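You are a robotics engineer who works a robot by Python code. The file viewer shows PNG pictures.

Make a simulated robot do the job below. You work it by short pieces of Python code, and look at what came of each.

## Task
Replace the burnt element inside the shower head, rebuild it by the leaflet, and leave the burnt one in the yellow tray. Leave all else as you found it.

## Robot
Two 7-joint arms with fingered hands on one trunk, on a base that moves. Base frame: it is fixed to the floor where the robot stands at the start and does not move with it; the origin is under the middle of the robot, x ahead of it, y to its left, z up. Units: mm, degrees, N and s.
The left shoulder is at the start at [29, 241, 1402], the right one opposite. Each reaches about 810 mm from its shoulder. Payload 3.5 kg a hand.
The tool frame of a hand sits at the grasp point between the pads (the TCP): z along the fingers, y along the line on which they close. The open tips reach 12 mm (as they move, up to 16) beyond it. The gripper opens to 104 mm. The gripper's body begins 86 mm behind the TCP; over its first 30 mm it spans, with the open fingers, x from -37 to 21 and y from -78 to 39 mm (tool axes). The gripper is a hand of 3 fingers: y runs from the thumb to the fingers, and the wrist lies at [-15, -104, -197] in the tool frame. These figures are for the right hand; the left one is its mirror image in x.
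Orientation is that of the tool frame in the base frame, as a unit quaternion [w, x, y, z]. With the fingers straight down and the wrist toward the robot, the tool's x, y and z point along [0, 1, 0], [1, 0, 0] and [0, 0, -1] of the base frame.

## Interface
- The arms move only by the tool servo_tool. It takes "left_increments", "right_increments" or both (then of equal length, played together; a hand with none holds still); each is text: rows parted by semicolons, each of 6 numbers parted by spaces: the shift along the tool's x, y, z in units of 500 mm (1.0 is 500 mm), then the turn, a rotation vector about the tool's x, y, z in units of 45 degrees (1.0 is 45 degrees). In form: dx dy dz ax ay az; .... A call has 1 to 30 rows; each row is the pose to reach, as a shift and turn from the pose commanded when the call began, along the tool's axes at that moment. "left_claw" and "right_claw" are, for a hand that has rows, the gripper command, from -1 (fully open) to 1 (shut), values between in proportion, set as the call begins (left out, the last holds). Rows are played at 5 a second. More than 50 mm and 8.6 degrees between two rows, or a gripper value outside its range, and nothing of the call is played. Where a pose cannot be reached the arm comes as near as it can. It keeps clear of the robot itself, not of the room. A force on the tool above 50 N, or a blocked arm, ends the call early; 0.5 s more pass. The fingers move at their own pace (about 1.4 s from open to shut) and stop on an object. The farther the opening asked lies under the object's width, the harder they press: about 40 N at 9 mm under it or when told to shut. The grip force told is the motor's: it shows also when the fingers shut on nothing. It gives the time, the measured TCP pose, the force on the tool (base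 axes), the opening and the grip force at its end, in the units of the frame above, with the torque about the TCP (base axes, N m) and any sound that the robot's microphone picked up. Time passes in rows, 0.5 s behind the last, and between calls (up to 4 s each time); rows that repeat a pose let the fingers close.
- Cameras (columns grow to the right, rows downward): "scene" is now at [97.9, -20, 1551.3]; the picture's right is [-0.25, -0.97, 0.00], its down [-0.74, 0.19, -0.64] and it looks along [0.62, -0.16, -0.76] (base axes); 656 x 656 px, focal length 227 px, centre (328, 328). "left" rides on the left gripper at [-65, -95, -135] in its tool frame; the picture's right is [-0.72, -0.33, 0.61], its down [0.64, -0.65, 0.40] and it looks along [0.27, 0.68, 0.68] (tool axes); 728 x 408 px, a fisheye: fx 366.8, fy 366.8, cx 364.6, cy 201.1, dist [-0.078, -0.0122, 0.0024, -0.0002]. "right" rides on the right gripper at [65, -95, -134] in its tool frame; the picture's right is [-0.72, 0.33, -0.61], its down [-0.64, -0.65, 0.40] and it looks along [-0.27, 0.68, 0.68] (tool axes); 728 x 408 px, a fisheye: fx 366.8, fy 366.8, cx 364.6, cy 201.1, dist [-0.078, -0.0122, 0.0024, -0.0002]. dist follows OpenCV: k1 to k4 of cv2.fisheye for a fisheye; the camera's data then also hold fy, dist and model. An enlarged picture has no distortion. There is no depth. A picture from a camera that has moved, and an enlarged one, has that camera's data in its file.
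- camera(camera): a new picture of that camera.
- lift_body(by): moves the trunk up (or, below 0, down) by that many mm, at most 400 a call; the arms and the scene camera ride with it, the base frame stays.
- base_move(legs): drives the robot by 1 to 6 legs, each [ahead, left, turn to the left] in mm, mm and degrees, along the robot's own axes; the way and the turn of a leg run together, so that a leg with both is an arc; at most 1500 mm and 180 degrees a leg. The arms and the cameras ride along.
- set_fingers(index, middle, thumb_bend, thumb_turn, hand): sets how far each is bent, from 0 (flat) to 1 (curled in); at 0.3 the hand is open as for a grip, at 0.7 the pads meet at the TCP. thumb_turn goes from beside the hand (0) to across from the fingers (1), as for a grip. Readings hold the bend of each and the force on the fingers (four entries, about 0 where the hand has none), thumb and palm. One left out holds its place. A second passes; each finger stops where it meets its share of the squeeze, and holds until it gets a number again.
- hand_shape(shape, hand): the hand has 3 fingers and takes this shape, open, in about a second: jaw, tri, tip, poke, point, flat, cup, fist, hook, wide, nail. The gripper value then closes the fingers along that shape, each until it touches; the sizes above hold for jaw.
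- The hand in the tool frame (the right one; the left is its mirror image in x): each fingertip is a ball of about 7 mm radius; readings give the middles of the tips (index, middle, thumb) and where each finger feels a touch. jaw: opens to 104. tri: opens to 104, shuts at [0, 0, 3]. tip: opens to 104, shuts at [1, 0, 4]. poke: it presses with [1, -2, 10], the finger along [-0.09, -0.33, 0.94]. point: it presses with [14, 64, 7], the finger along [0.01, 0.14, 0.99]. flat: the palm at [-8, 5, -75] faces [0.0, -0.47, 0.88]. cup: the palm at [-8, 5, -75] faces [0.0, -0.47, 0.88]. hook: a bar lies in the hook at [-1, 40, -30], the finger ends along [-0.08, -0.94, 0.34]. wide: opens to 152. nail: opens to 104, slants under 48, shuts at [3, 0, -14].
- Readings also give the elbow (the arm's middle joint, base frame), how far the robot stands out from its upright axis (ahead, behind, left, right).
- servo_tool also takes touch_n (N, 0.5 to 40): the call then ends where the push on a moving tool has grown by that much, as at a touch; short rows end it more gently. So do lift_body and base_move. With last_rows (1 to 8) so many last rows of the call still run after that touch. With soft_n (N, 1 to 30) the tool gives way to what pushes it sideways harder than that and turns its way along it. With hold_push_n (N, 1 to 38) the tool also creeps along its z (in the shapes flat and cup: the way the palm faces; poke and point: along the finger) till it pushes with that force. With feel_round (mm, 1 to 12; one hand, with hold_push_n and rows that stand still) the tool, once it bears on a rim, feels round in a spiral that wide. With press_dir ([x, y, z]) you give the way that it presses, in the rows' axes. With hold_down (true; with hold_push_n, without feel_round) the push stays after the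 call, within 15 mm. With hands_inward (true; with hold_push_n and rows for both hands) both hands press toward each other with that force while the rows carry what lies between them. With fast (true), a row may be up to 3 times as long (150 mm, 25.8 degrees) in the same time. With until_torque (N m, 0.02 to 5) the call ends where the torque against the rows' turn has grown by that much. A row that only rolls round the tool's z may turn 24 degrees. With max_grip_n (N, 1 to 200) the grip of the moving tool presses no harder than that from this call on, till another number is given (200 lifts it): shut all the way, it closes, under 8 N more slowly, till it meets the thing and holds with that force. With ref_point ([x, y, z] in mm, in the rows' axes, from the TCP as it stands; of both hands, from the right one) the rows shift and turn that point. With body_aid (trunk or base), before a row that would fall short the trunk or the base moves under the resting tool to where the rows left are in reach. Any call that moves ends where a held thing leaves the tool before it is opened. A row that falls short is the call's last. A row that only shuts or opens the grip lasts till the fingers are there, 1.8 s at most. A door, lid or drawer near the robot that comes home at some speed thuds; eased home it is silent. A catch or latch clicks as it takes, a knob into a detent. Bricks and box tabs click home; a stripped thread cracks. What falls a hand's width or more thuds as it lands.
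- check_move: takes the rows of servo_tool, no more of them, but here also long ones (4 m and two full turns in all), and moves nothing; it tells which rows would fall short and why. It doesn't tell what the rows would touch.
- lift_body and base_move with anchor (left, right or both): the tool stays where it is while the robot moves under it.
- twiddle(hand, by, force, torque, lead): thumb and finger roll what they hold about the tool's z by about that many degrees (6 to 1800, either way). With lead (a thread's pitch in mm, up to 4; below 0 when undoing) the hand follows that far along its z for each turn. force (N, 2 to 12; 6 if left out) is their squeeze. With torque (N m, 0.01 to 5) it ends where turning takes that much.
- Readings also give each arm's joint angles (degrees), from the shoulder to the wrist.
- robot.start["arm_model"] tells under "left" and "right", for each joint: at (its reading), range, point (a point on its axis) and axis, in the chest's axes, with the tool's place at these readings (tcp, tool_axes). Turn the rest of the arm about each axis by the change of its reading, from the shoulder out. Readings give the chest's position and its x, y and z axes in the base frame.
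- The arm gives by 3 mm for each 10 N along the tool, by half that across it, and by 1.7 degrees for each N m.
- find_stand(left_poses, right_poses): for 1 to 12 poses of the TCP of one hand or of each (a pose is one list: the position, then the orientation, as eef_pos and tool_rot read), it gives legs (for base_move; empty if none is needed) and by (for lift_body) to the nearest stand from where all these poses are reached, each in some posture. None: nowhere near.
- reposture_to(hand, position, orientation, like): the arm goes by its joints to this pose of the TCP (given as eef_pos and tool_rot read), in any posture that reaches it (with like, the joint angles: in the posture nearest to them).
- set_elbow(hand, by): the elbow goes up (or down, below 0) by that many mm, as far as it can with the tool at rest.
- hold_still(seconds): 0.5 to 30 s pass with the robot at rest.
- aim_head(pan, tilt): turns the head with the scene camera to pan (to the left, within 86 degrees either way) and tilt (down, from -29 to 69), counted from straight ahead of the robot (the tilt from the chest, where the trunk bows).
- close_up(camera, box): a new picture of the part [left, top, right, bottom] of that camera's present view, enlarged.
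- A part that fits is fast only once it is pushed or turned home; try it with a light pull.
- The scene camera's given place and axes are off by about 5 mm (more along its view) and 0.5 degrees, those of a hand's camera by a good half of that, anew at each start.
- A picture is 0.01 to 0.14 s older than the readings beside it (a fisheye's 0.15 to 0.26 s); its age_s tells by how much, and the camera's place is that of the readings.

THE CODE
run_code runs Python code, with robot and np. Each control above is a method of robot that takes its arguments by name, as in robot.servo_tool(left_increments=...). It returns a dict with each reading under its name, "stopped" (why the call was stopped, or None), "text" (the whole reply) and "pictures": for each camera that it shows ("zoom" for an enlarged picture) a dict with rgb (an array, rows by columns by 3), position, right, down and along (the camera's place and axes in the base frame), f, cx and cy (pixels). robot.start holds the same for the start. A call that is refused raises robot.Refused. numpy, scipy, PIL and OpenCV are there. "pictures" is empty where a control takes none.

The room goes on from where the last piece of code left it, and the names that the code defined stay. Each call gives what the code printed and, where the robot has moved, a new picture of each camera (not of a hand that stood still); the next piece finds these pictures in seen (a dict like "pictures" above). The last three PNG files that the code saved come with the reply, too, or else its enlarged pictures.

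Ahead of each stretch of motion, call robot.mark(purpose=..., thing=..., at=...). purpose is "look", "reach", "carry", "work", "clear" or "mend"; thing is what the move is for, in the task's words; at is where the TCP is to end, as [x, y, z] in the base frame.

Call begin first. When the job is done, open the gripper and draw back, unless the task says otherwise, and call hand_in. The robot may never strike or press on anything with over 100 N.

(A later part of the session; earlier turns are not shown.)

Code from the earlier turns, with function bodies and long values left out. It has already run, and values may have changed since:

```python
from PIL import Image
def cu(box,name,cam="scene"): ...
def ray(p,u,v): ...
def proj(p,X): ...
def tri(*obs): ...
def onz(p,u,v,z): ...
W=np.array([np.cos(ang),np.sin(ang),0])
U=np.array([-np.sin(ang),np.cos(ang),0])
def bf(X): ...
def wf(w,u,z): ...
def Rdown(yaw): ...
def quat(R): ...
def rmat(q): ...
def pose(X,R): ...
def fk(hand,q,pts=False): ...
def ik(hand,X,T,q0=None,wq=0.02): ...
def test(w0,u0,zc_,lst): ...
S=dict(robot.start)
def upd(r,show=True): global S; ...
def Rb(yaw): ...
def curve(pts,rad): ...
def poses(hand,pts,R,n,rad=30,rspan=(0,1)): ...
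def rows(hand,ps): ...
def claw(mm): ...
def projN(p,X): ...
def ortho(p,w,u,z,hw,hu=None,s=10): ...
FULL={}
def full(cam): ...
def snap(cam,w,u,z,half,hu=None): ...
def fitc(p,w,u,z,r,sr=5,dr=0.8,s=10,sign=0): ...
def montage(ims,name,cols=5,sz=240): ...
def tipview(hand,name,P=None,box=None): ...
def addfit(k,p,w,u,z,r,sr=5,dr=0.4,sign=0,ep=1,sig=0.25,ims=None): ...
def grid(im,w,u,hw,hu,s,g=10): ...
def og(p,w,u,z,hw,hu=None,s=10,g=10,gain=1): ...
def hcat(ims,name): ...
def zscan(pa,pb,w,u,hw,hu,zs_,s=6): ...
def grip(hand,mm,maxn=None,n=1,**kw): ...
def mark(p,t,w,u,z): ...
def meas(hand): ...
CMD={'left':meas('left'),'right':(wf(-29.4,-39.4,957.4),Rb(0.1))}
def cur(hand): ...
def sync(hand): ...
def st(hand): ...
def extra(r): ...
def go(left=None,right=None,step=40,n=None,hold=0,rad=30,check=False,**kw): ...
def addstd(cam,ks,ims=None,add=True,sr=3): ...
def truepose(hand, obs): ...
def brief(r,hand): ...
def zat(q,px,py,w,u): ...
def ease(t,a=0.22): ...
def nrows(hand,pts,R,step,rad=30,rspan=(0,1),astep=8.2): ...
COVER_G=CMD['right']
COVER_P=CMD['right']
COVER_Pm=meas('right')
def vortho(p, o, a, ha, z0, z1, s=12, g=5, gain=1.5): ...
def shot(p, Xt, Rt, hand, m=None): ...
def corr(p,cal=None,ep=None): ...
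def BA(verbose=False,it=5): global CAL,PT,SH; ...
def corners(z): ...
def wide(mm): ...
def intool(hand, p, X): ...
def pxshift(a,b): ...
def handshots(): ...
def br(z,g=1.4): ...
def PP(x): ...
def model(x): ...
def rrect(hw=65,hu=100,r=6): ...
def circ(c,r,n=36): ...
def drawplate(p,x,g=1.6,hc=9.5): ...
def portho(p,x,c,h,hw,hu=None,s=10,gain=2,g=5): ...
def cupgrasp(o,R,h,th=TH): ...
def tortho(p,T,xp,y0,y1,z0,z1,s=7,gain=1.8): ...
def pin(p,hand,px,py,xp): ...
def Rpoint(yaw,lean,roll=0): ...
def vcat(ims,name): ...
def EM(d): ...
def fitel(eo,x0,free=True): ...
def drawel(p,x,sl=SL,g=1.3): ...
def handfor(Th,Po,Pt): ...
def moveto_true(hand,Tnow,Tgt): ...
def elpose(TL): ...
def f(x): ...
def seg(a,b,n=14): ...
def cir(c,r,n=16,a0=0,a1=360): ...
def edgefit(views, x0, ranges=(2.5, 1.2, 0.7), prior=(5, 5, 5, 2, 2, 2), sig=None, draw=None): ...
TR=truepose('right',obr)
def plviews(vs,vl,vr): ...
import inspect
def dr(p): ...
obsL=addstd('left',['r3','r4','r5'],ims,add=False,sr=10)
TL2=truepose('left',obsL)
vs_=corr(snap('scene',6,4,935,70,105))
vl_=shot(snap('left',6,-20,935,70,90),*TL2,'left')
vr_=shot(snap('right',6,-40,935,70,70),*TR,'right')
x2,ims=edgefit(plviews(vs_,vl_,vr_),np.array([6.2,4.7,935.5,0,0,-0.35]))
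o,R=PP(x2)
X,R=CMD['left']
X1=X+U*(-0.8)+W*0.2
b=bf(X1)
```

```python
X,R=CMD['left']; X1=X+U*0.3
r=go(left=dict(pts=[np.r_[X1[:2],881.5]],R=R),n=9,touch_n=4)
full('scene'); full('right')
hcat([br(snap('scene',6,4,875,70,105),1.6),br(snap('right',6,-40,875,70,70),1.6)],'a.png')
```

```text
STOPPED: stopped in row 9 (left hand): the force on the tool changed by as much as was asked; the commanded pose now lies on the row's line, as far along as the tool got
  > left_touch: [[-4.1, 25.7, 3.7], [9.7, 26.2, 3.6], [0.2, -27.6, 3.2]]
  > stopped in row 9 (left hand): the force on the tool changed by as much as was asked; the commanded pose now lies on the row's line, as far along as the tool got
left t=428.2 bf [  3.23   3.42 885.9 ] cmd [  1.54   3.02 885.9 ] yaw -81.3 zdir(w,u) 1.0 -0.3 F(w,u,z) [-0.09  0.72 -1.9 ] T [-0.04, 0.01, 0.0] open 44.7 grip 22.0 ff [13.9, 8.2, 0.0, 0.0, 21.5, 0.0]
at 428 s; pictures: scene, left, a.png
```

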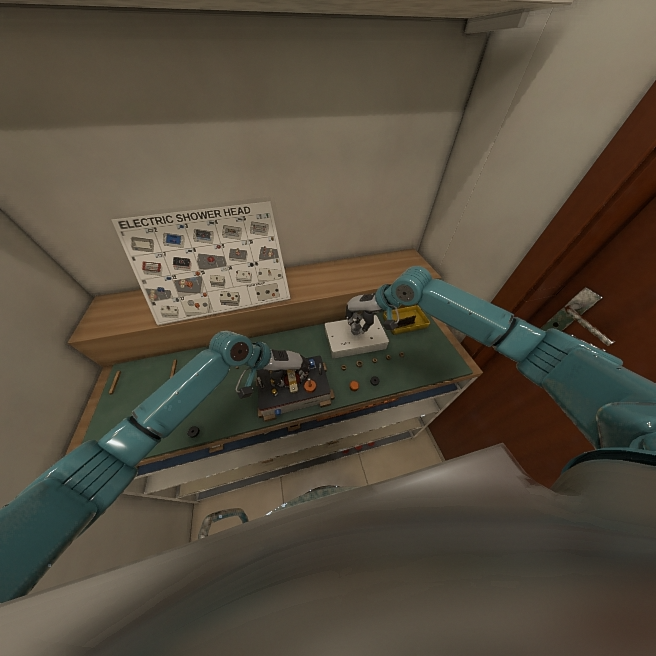

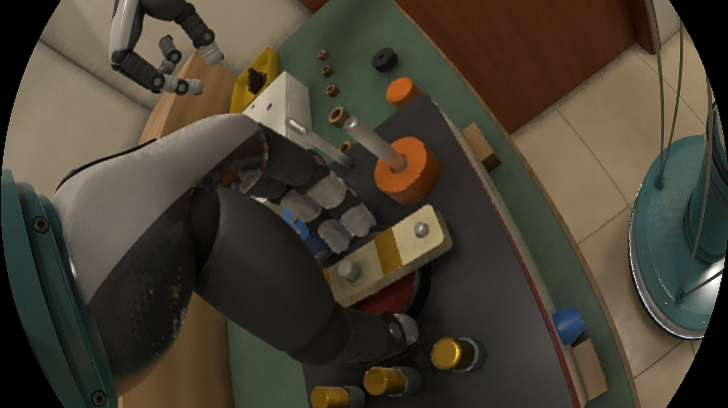

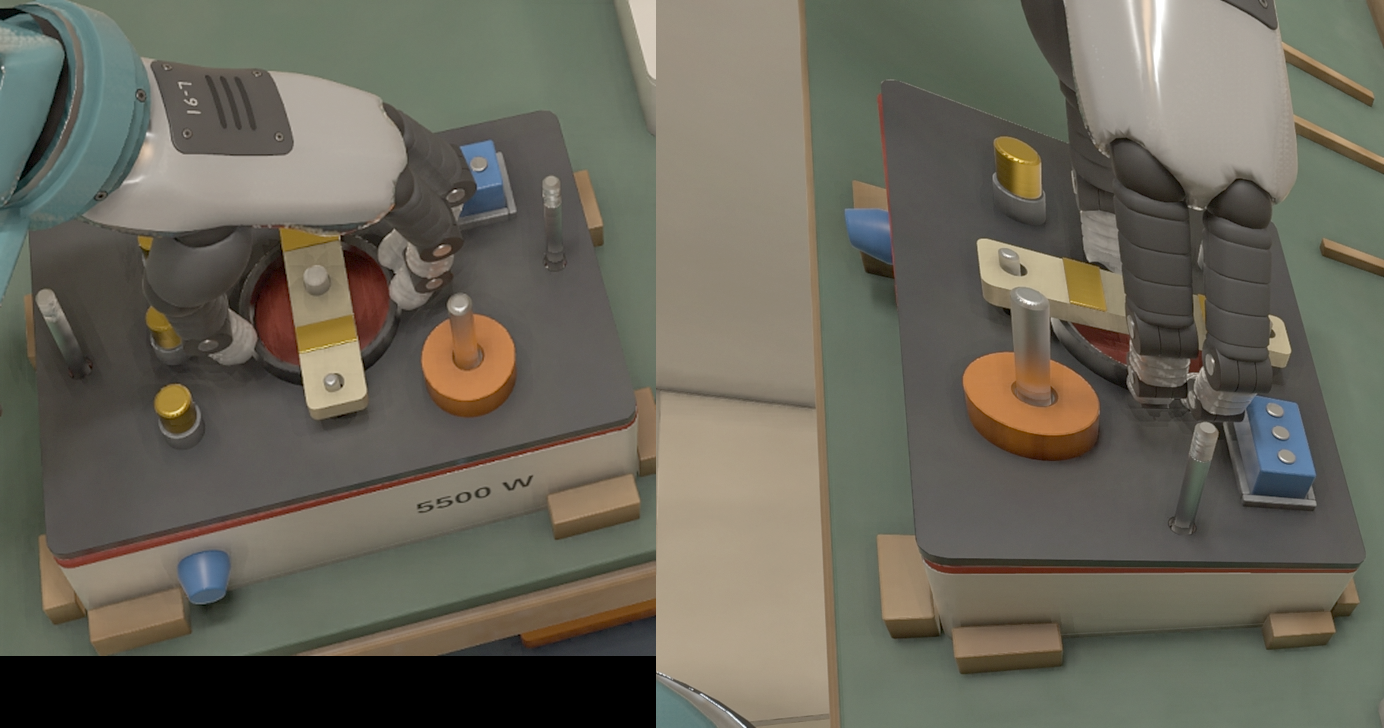

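```python
full('left')
vs_=corr(snap('scene',6,4,875,70,105)); vr_=shot(snap('right',6,-40,875,70,70),*TR,'right')
V=plviews(vs_,vs_,vr_); V=[V[0],V[2]]
x3,ims=edgefit(V,np.array([6.2,4.7,873.5,0,0,-0.35]))
o,R=PP(x3)
for s_ in (-85.15,85.15): print(bf(o+R@np.array([0,s_,0])))
hcat(ims,'a.png')
```

```text
pose [  5.77   4.3  873.7    0.25  -1.2   -0.65] cam [-0.1 -0.   0.1  0.6  0.  -0.4] inl 95 116
[  4.81 -80.84 873.32]
[  6.73  89.45 874.09]
at 428 s; pictures: a.png
```

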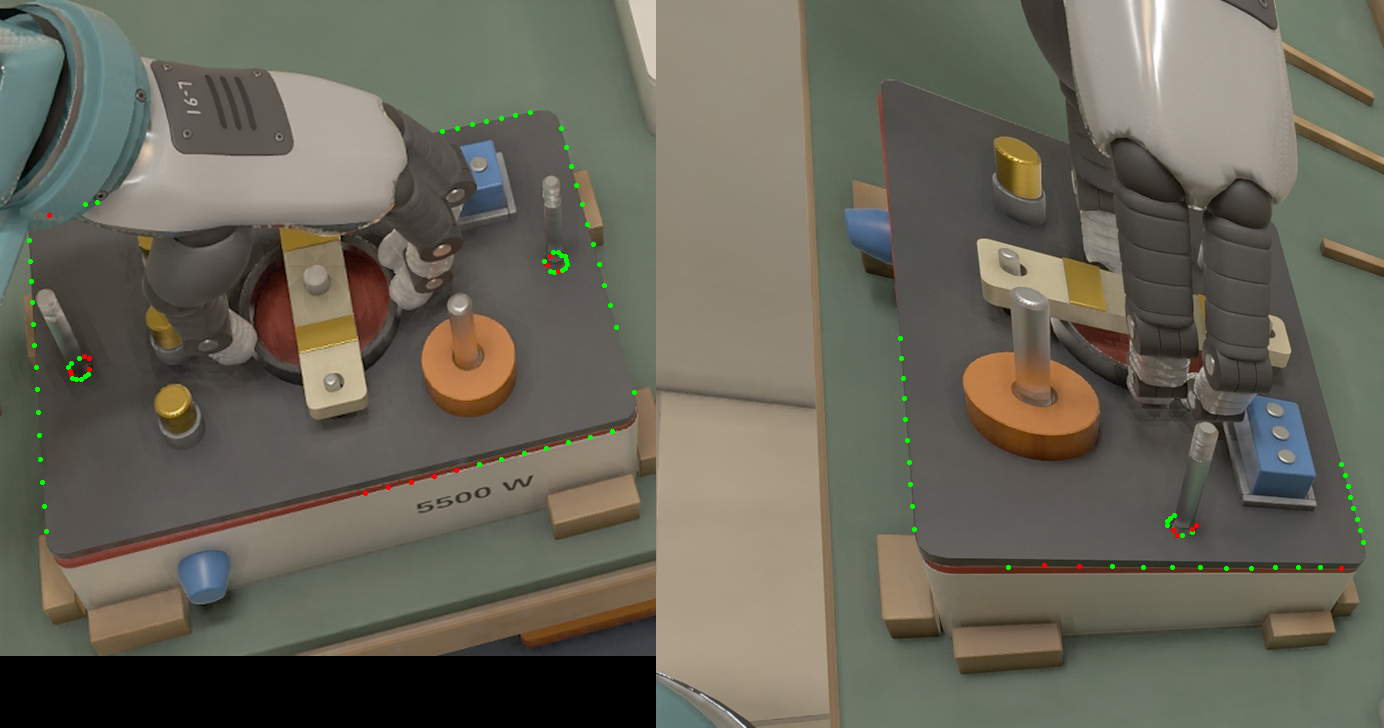

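```python
X,R=CMD['left']
r=go(left=dict(pts=[X+[0,0,-1.3]],R=R),n=1)
mark('clear','black plate',-20,230,985)
r=grip('left',56)
full('scene'); full('right')
hcat([br(snap('scene',6,4,875,70,105),1.6),br(snap('right',6,-40,875,70,70),1.6)],'a.png')
```

```text
> left_touch: [[-3.7, 25.8, 3.9], [9.9, 26.1, 4.0], [0.4, -27.8, 2.5]]
left t=428.5 bf [  3.27   3.33 885.7 ] cmd [  1.54   3.02 884.6 ] yaw -81.3 zdir(w,u) 1.1 -0.4 F(w,u,z) [-1.13 -0.15  1.7 ] T [-0.03, 0.04, 0.01] open 44.7 grip 22.2 ff [14.0, 8.1, 0.0, 0.1, 21.8, 0.0]
left t=430.2 bf [  3.23   3.42 886.  ] cmd [  1.54   3.02 884.6 ] yaw -81.3 zdir(w,u) 1.0 -0.2 F(w,u,z) [ 0.78 -1.08  0.6 ] T [0.0, 0.01, -0.02] open 57.1 grip 0.0 ff [0.0, 0.0, 0.1, 0.0, 0.1, 0.0]
  tips [[-6.4, 35.5, 4.2], [11.2, 35.3, 4.2], [0.2, -37.4, 3.5]]
at 430 s; pictures: scene, left, a.png
```

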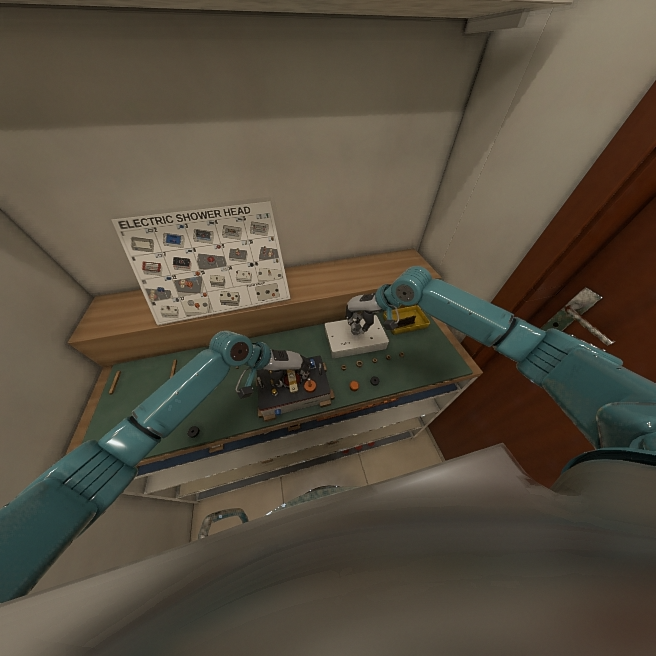

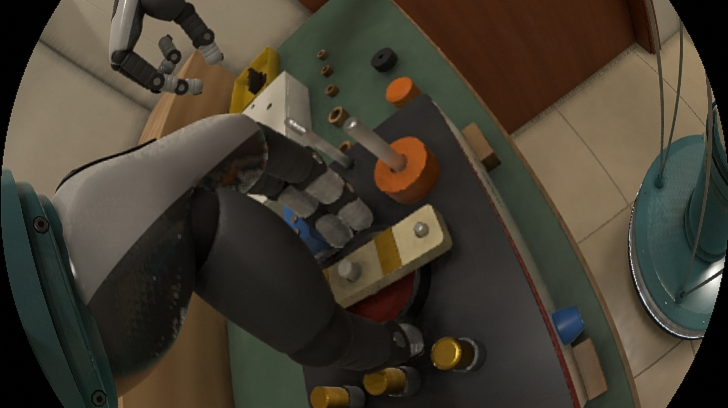

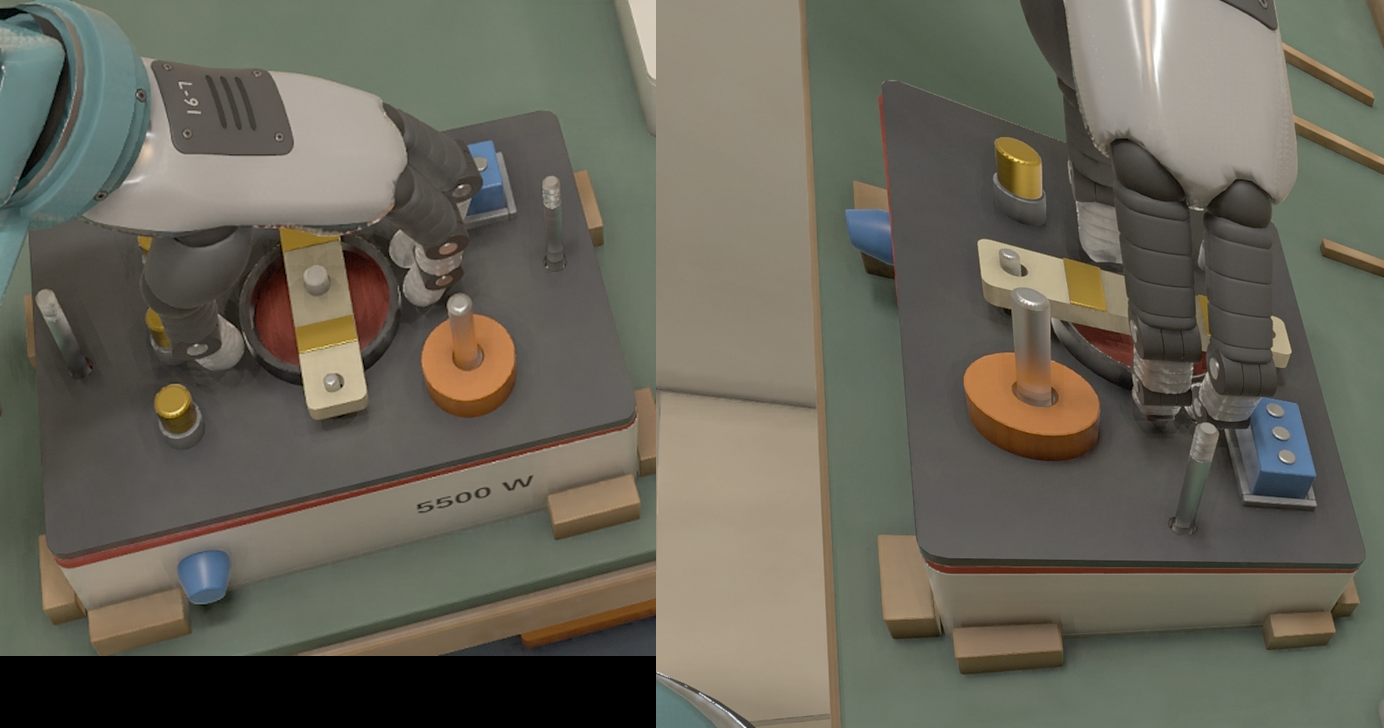

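```python
print(bf(COVER_P[0]),bf(COVER_Pm[0]),bf(COVER_G[0]))
X,R=CMD['left']
mark('clear','black plate',-20,250,965)
r=go(left=dict(pts=[X+[0,0,45]],R=R),n=3,touch_n=None) if False else None
r=go(left=dict(pts=[X+[0,0,85],wf(-10,130,975),wf(-20,250,965)],R=Rb(-50),rspan=(0.35,1)),step=30,rad=25)
full('scene'); full('right'); full('left')
hcat([br(snap('scene',6,4,875,70,105),1.6),br(snap('right',6,-40,875,70,70),1.6),br(snap('left',6,30,875,70,80),1.6)],'a.png')
```

```text
[ 144.97 -240.07  875.1 ] [ 144.97 -240.07  875.1 ] [  7.5   5.  935.8]
left t=433.4 bf [-19.77 249.35 965.6 ] cmd [-20. 250. 965.] yaw -50.2 zdir(w,u) 0.0 -0.3 F(w,u,z) [-0.65  0.27  0.1 ] T [0.0, 0.01, 0.03] open 56.7 grip 0.0 ff [0.0, 0.1, 0.0, 0.0, 0.0, 0.1]
at 433 s; pictures: scene, left
```

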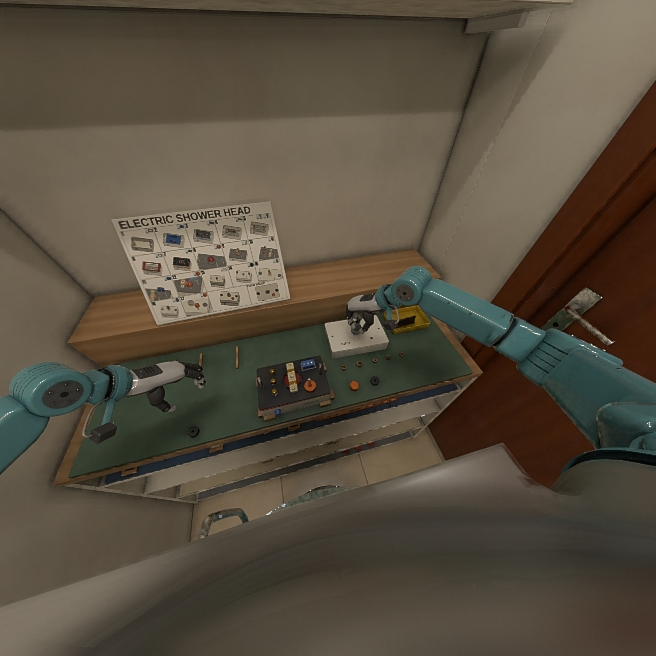

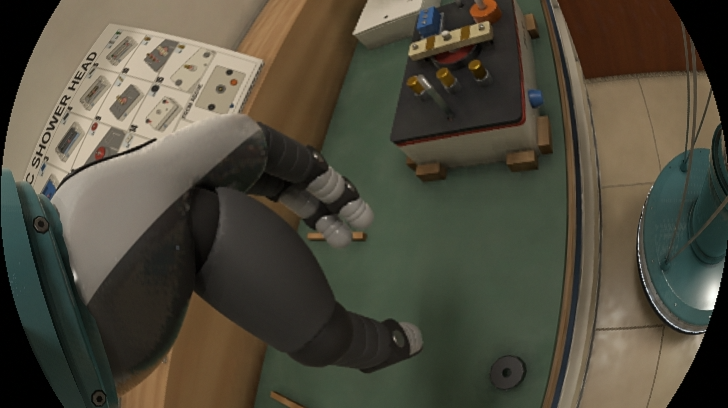

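```python
full('scene'); full('right'); full('left')
p=snap('scene',6,4,880,70,105)
A=br(p,1.6); B=br(snap('right',6,-10,885,70,80),1.6); C=br(snap('left',6,30,885,60,70),1.6)
hcat([A,B,C],'a1.png')
z=cu([108,200,292,325],'b1.png')
Image.fromarray(og(p,6,4,873,75,110,5,10,1.6)).save('c1.png') if isinstance(og(p,6,4,873,75,110,5,10,1.6),np.ndarray) else og(p,6,4,873,75,110,5,10,1.6).save('c1.png')
```

```text
at 433 s; pictures: b1.png, c1.png
```

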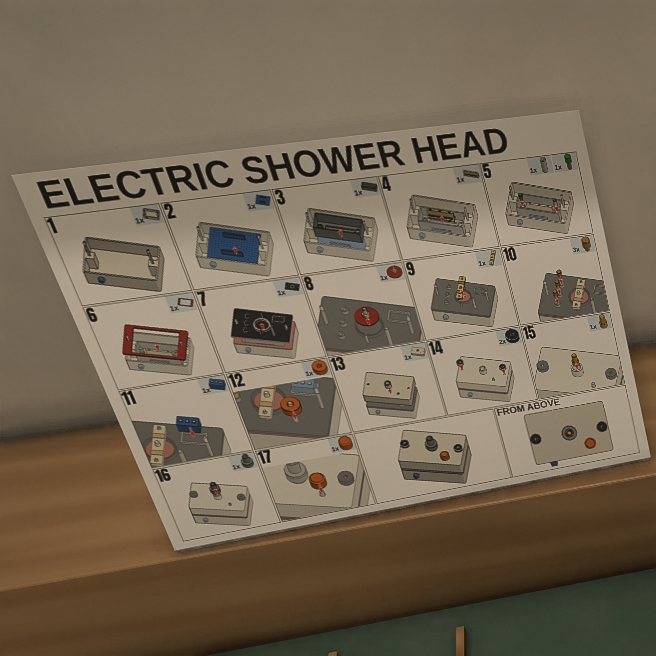

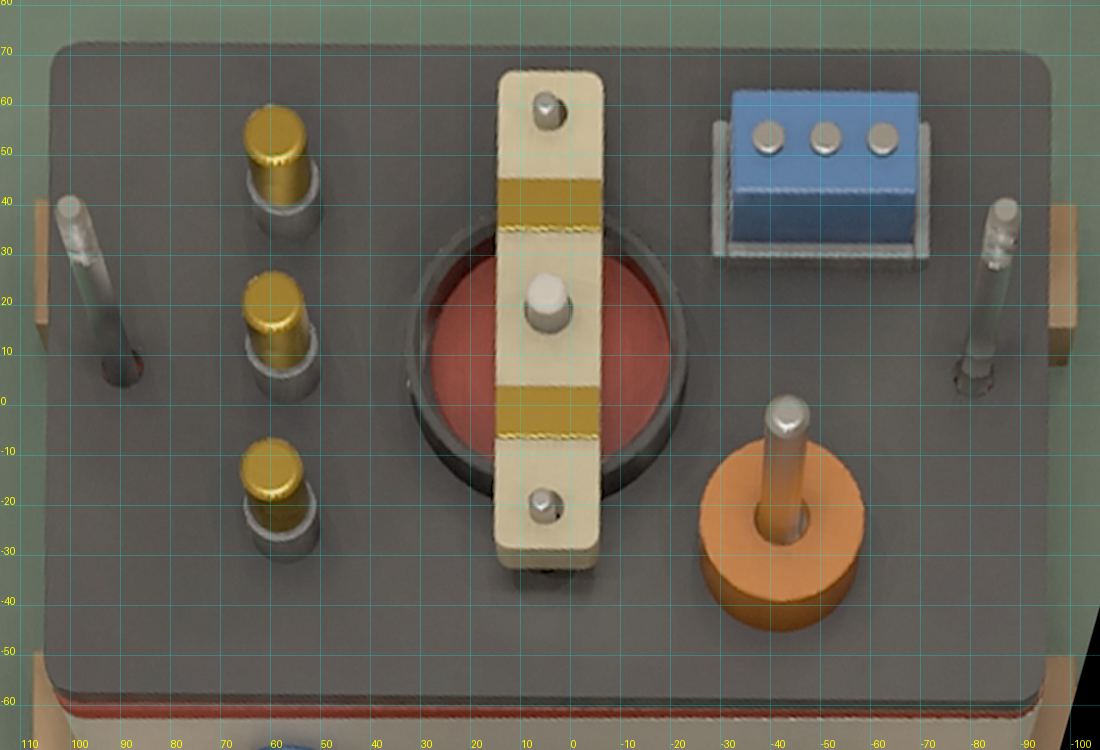

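View a1.png

```text
The path a1.png is not an absolute path, it should start with `/`. Maybe you meant /a1.png?
```

```python
import os; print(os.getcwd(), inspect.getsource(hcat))
hcat([B,C],'a2.png')
vs_=corr(p); vr_=shot(snap('right',6,-40,875,70,70),*TR,'right')
V=plviews(vs_,vs_,vr_); V=[(vs_,V[0][1]+seg([65,-50,0],[65,70,0],12),0.4),V[2]]
x3,ims=edgefit(V,np.array([6.0,4.5,873,0,0,-0.5]))
a=snap('left',6,104,868,30,10); b=snap('left',-58,30,868,10,40); c=snap('right',6,-96,868,40,10)
hcat([br(a,1.8),br(b,1.8),br(c,1.8)],'b2.png')
```

```text
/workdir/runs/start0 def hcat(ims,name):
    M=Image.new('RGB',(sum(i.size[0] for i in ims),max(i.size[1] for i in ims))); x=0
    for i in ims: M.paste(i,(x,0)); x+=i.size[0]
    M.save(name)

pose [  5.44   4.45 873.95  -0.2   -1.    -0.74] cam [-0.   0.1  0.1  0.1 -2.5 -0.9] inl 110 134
at 433 s; pictures: a2.png
```

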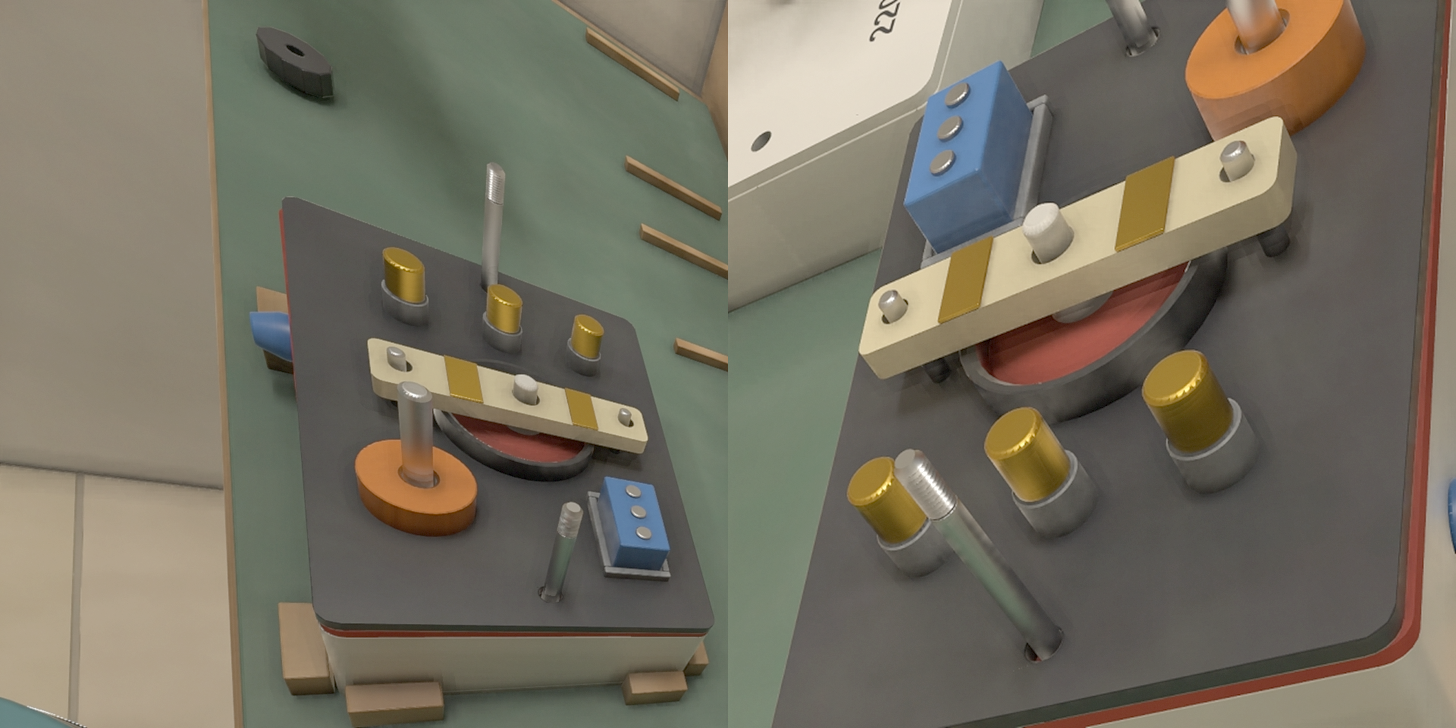

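View /workdir/runs/start0/b2.png

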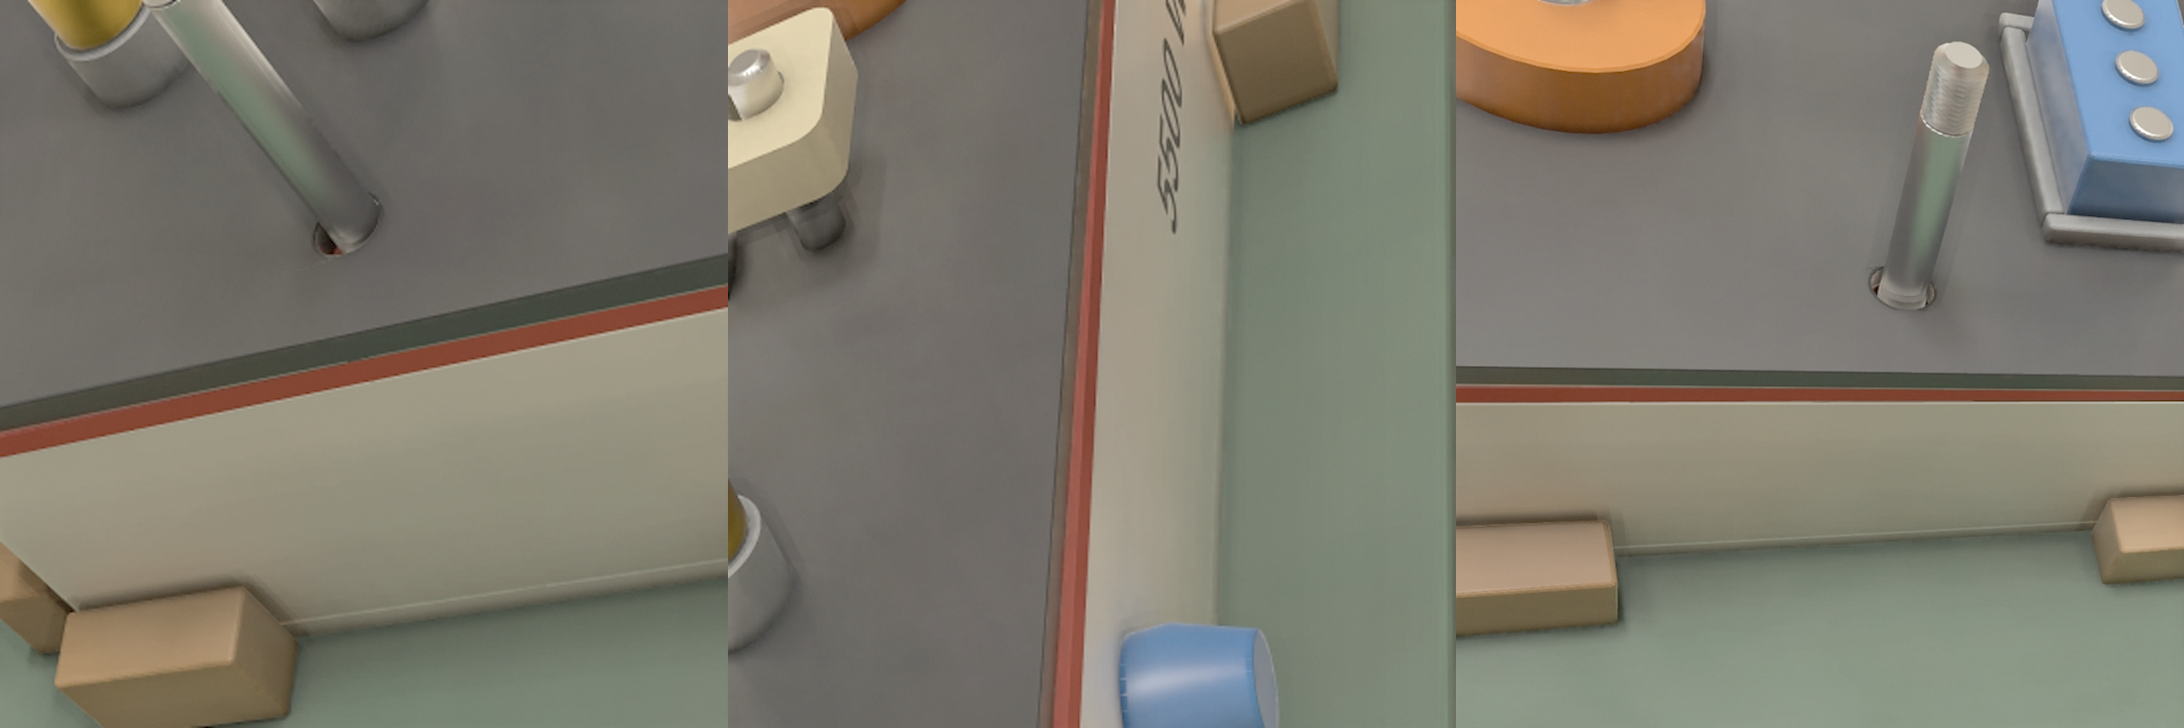

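```python
ims=[]
for k,(w,u,z,r_,sg) in dict(shaft=(-30.3,-41,925,3,0),sL=(*PT['studL'],1.97,-1),sR=(*PT['studR'],1.97,-1),inl=(145,-241,908.5,7.5,1)).items():
    for cam in ('scene','right','left'):
        try:
            p=snap(cam,w,u,z,16); q=corr(p) if cam!='right' else shot(p,*TR,'right')
            X,rr,I=fitc(q,w,u,z,r_,3,0.3,sign=sg); ims.append((k+cam,I)); print(k,cam,X,round(rr,2))
        except Exception as e: print(k,cam,'x',e)
montage(ims,'m1.png',cols=6)
```

```text
shaft scene [-29.27 -41.28 925.  ] 2.85
shaft right [-29.76 -39.74 925.  ] 2.88
shaft left x the box must be [left, top, right, bottom]
sL scene [  6.78  89.61 927.74] 1.99
sL right x -25 is not a number from 0 to 408
sL left [  6.34  88.24 927.74] 1.99
sR scene [  6.04 -80.77 928.27] 2.0
sR right [  5.95 -80.62 928.27] 1.99
sR left x -11 is not a number from 0 to 408
inl scene [ 144.66 -242.12  908.5 ] 7.57
inl right [ 145.59 -241.35  908.5 ] 7.16
inl left x -18 is not a number from 0 to 408
at 433 s; pictures: m1.png
```

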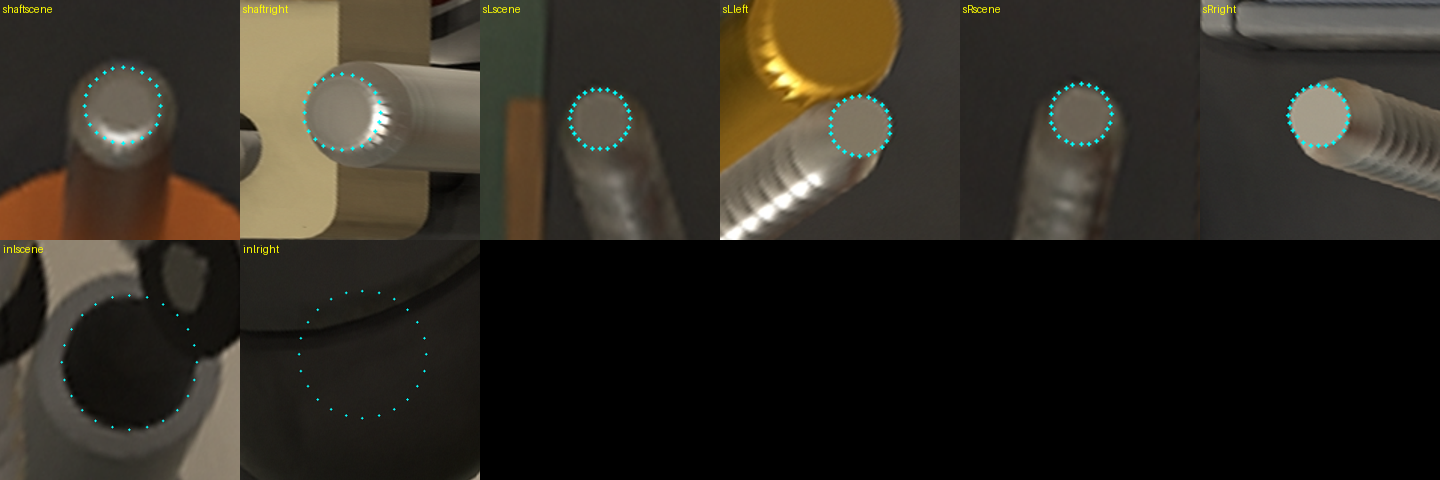

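```python
mark('reach','cover',145,-240.5,875)
r=upd(robot.hand_shape(shape='jaw',hand='right'))
r=go(right=dict(pts=[wf(140,-238.5,955),wf(145,-240.5,935),wf(145,-240.5,915)],R=Rb(10.3),mm=56,rspan=(0,0.75)),step=25,rad=15)
ims=[]; full('scene')
obsR=addstd('right',['r1','r2'],ims,add=False,sr=5)
p=snap('right',145,-241,908.5,16); X,rr,I=fitc(corr(p),145,-241,908.5,7.5,4,0.3,sign=1); print(X,rr); ims.append(('inl',I))
montage(ims,'m1.png')
```

```text
right t=436.1 bf [ 145.32 -238.07  917.4 ] cmd [ 145.  -240.5  915. ] yaw 10.1 zdir(w,u) 0.4 0.2 F(w,u,z) [ 0.89 -0.06  0.  ] T [0.01, 0.01, 0.01] open 56.4 grip 0.1 ff [0.0, 0.1, 0.1, 0.0, 0.0, 0.0]
  right r1 [ 0.75 -0.64  0.  ] 4.7
  right r2 [0.88 0.6  0.  ] 6.65
[ 141.5 -240.4  908.5] 7.262764740145552
at 436 s; pictures: scene, right, m1.png
```

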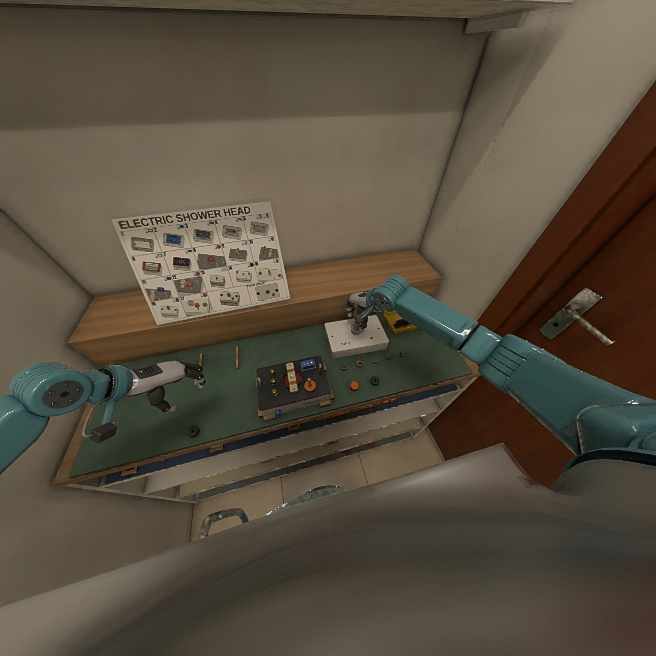

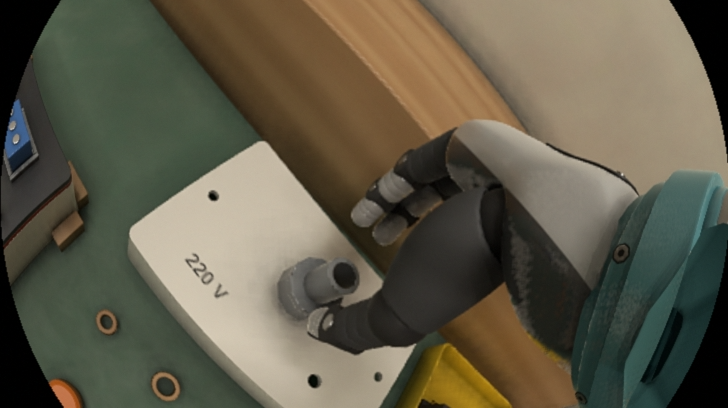

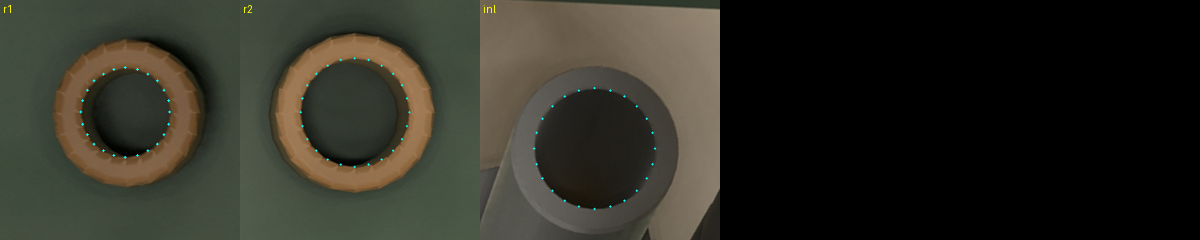

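```python
r=go(right=dict(pts=[wf(144,-241.7,900),wf(144,-241.7,873.5)],R=Rb(10.3)),n=3,rad=5)
full('right'); br(snap('right',145,-241,875,45),1.5).save('g1.png')
r=grip('right',0,25)
```

```text
right t=437.2 bf [ 142.87 -241.27  875.4 ] cmd [ 144.  -241.7  873.5] yaw 10.2 zdir(w,u) 0.4 0.0 F(w,u,z) [ 0.24  0.21 -0.1 ] T [0.01, 0.03, -0.06] open 56.7 grip 0.0 ff [0.1, 0.0, 0.0, 0.0, 0.0, 0.0]
  > right_touch: [[4.4, 17.6, 3.7], [-9.1, 16.4, 4.4], [0.2, -18.0, 2.7]]
right t=439.0 bf [ 142.74 -241.22  874.9 ] cmd [ 144.  -241.7  873.5] yaw 10.2 zdir(w,u) 0.4 0.0 F(w,u,z) [-0.32  0.51  0.4 ] T [0.01, -0.04, -0.03] open 27.3 grip 24.2 ff [14.6, 8.8, 0.0, 0.1, 24.5, 0.0]
  tips [[6.8, 21.3, 4.2], [-11.1, 21.2, 4.8], [0.7, -23.3, 2.9]]
at 439 s; pictures: scene, right, g1.png
```

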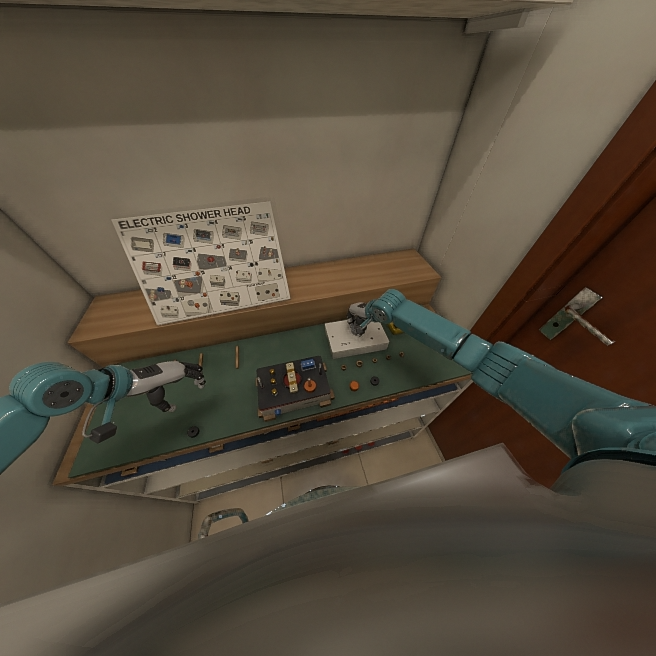

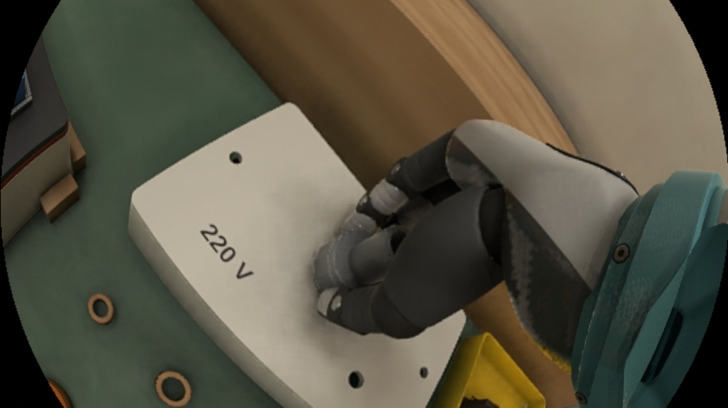

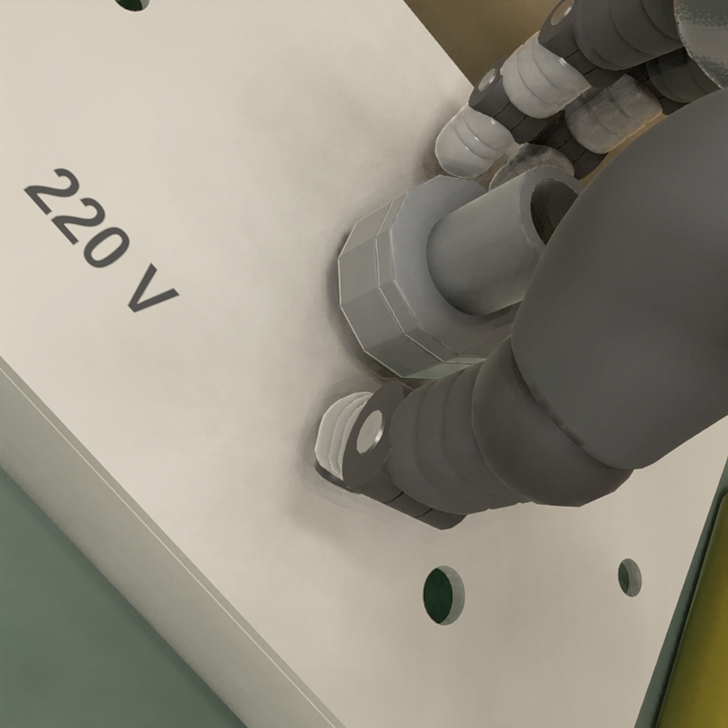

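```python
ims=[]; full('scene')
obsR=addstd('right',['r1','r2'],ims,add=False,sr=5)
TRc=truepose('right',obsR)
zt=853.6
HC={'L':(145.3,-156.5,4),'R':(144.2,-326.8,4),'S':(108.7,-287.5,5)}
res={}
for k,(w,u,r_) in HC.items():
    for cam in ('scene','right'):
        try:
            p=snap(cam,w,u,zt,16); q=corr(p) if cam=='scene' else shot(p,*TRc,'right')
            X,rr,I=fitc(q,w,u,zt,r_,4,0.5,sign=1); ims.append((k+cam,I)); print(k,cam,X,round(rr,2)); res[k,cam]=X
        except Exception as e: print(k,cam,'x',e)
montage(ims,'m1.png',cols=4)
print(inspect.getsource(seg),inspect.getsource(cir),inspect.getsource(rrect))
```

```text
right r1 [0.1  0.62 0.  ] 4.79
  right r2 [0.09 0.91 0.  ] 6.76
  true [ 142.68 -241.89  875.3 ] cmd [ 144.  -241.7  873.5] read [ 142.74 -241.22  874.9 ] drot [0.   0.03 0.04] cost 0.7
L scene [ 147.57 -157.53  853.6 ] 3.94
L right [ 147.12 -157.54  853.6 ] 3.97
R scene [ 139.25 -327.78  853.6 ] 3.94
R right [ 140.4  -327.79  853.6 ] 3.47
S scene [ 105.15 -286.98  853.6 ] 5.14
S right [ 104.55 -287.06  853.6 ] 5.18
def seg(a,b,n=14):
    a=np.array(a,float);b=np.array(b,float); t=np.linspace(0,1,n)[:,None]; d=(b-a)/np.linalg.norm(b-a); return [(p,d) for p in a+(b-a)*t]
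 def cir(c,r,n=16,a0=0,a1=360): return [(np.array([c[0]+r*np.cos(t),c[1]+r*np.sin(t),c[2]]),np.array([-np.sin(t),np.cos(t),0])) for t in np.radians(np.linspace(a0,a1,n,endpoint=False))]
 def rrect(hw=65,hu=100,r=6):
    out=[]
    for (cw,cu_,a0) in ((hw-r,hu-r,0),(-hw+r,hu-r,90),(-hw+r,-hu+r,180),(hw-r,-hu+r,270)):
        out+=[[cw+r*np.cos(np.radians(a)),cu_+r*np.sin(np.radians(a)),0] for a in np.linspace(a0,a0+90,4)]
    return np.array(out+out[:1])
at 439 s; pictures: m1.png
```

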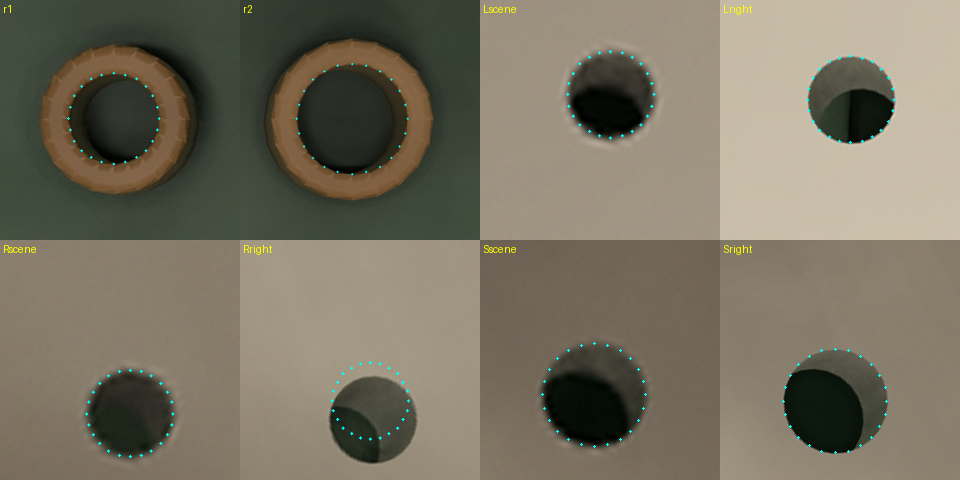

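```python
xc=np.array([143.2,-242.65,853.6,0,0,-2.8])
Xc,Rc=moveto_true('right',TRc,handfor(TRc,PP(xc),PP([6.3,4.45,992,0,0,-0.33])))
b=bf(Xc); print(b)
mark('carry','cover',b[0],b[1],935)
X,R=CMD['right']
r=go(right=dict(pts=[X+[0,0,20]],R=R),n=2)
print(S['right_fingertips'])
r=go(right=dict(pts=[np.r_[X[:2],Xc[2]],Xc,Xc+[0,0,-12]],R=Rc,rspan=(0.2,0.8)),step=28,rad=45)
print(S['right_fingertips'])
```

```text
[   7.07    5.38 1011.9 ]
  > right_touch: [[4.7, 18.1, 4.2], [-8.8, 17.6, 4.1], [-0.1, -18.4, 3.5]]
right t=439.8 bf [ 143.76 -242.09  896.1 ] cmd [ 144.  -241.7  893.5] yaw 10.2 zdir(w,u) 0.4 -0.1 F(w,u,z) [ 0.3 -0.2 -2.7] T [0.02, 0.02, 0.0] open 26.5 grip 25.4 ff [14.7, 8.6, 0.1, 0.1, 24.3, 0.1]
[[6.8, 21.3, 4.2], [-11.1, 21.2, 4.8], [0.7, -23.3, 2.9]]
  > right_touch: [[2.9, 17.8, 3.8], [-8.5, 16.6, 3.0], [1.7, -18.6, 3.6]]
right t=443.9 bf [   6.27    7.52 1000.1 ] cmd [  7.07   5.38 999.9 ] yaw 12.8 zdir(w,u) 0.2 0.0 F(w,u,z) [ 0.27  0.65 -2.8 ] T [0.03, 0.03, 0.02] open 27.1 grip 24.7 ff [19.4, 11.4, 0.0, 0.0, 24.6, 0.0]
[[4.7, 21.1, 4.1], [-11.0, 20.0, 2.7], [1.7, -23.3, 2.7]]
at 444 s; pictures: scene, right
```

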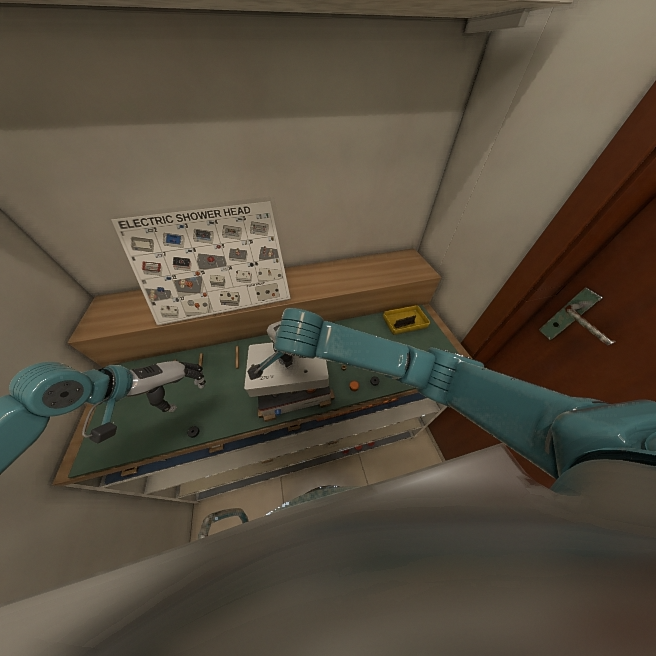

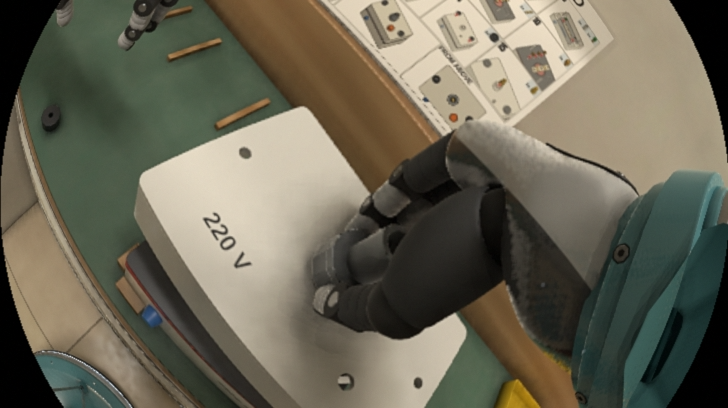

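```python
full('scene'); full('right'); full('left')
Xm,Rm=meas('right')
# rough pose from three hole pixels in the right camera
pr=corr(dict(FULL['right'],cam='right'))
HL=np.array([0,85.15,0]);HR=np.array([0,-85.15,0]);HS=np.array([-36.1,-46.0,0])
zs={}
for k,(cx,cy) in dict(L=(245,152),S=(346,382),R=(418,383)).items():
    z_=dict(robot.close_up(camera='right',box=[cx-24,cy-24,cx+24,cy+24])['pictures']['zoom']); z_['cam']='right'; zs[k]=z_
ims=[];P={}
for k,z_ in zs.items():
    q=corr(z_); o,d=ray(q,q['cx'],q['cy']); X=bf(o+d*(978.5-o[2])/d[2])
    X,rr,I=fitc(q,X[0],X[1],978.5,5.15 if k=='S' else 4,4,0.4,sign=1); print(k,X,round(rr,2)); ims.append((k,I)); P[k]=X
print(np.linalg.norm(P['L']-P['R']),np.degrees(np.arctan2(*(P['L']-P['R'])[:2])),(P['L']+P['R'])/2)
montage(ims,'m1.png',cols=3)
vs=snap('scene',6,4,960,85,115); hcat([br(vs,1.4),br(snap('left',6,100,950,50,20),1.4)],'a3.png')
```

```text
L [ 67.9   26.38 978.5 ] 3.6
S [ 67.9   26.38 978.5 ] 4.75
R [ 67.9   26.38 978.5 ] 3.6
0.0 0.0 [ 67.9   26.38 978.5 ]
at 444 s; pictures: m1.png, a3.png
```

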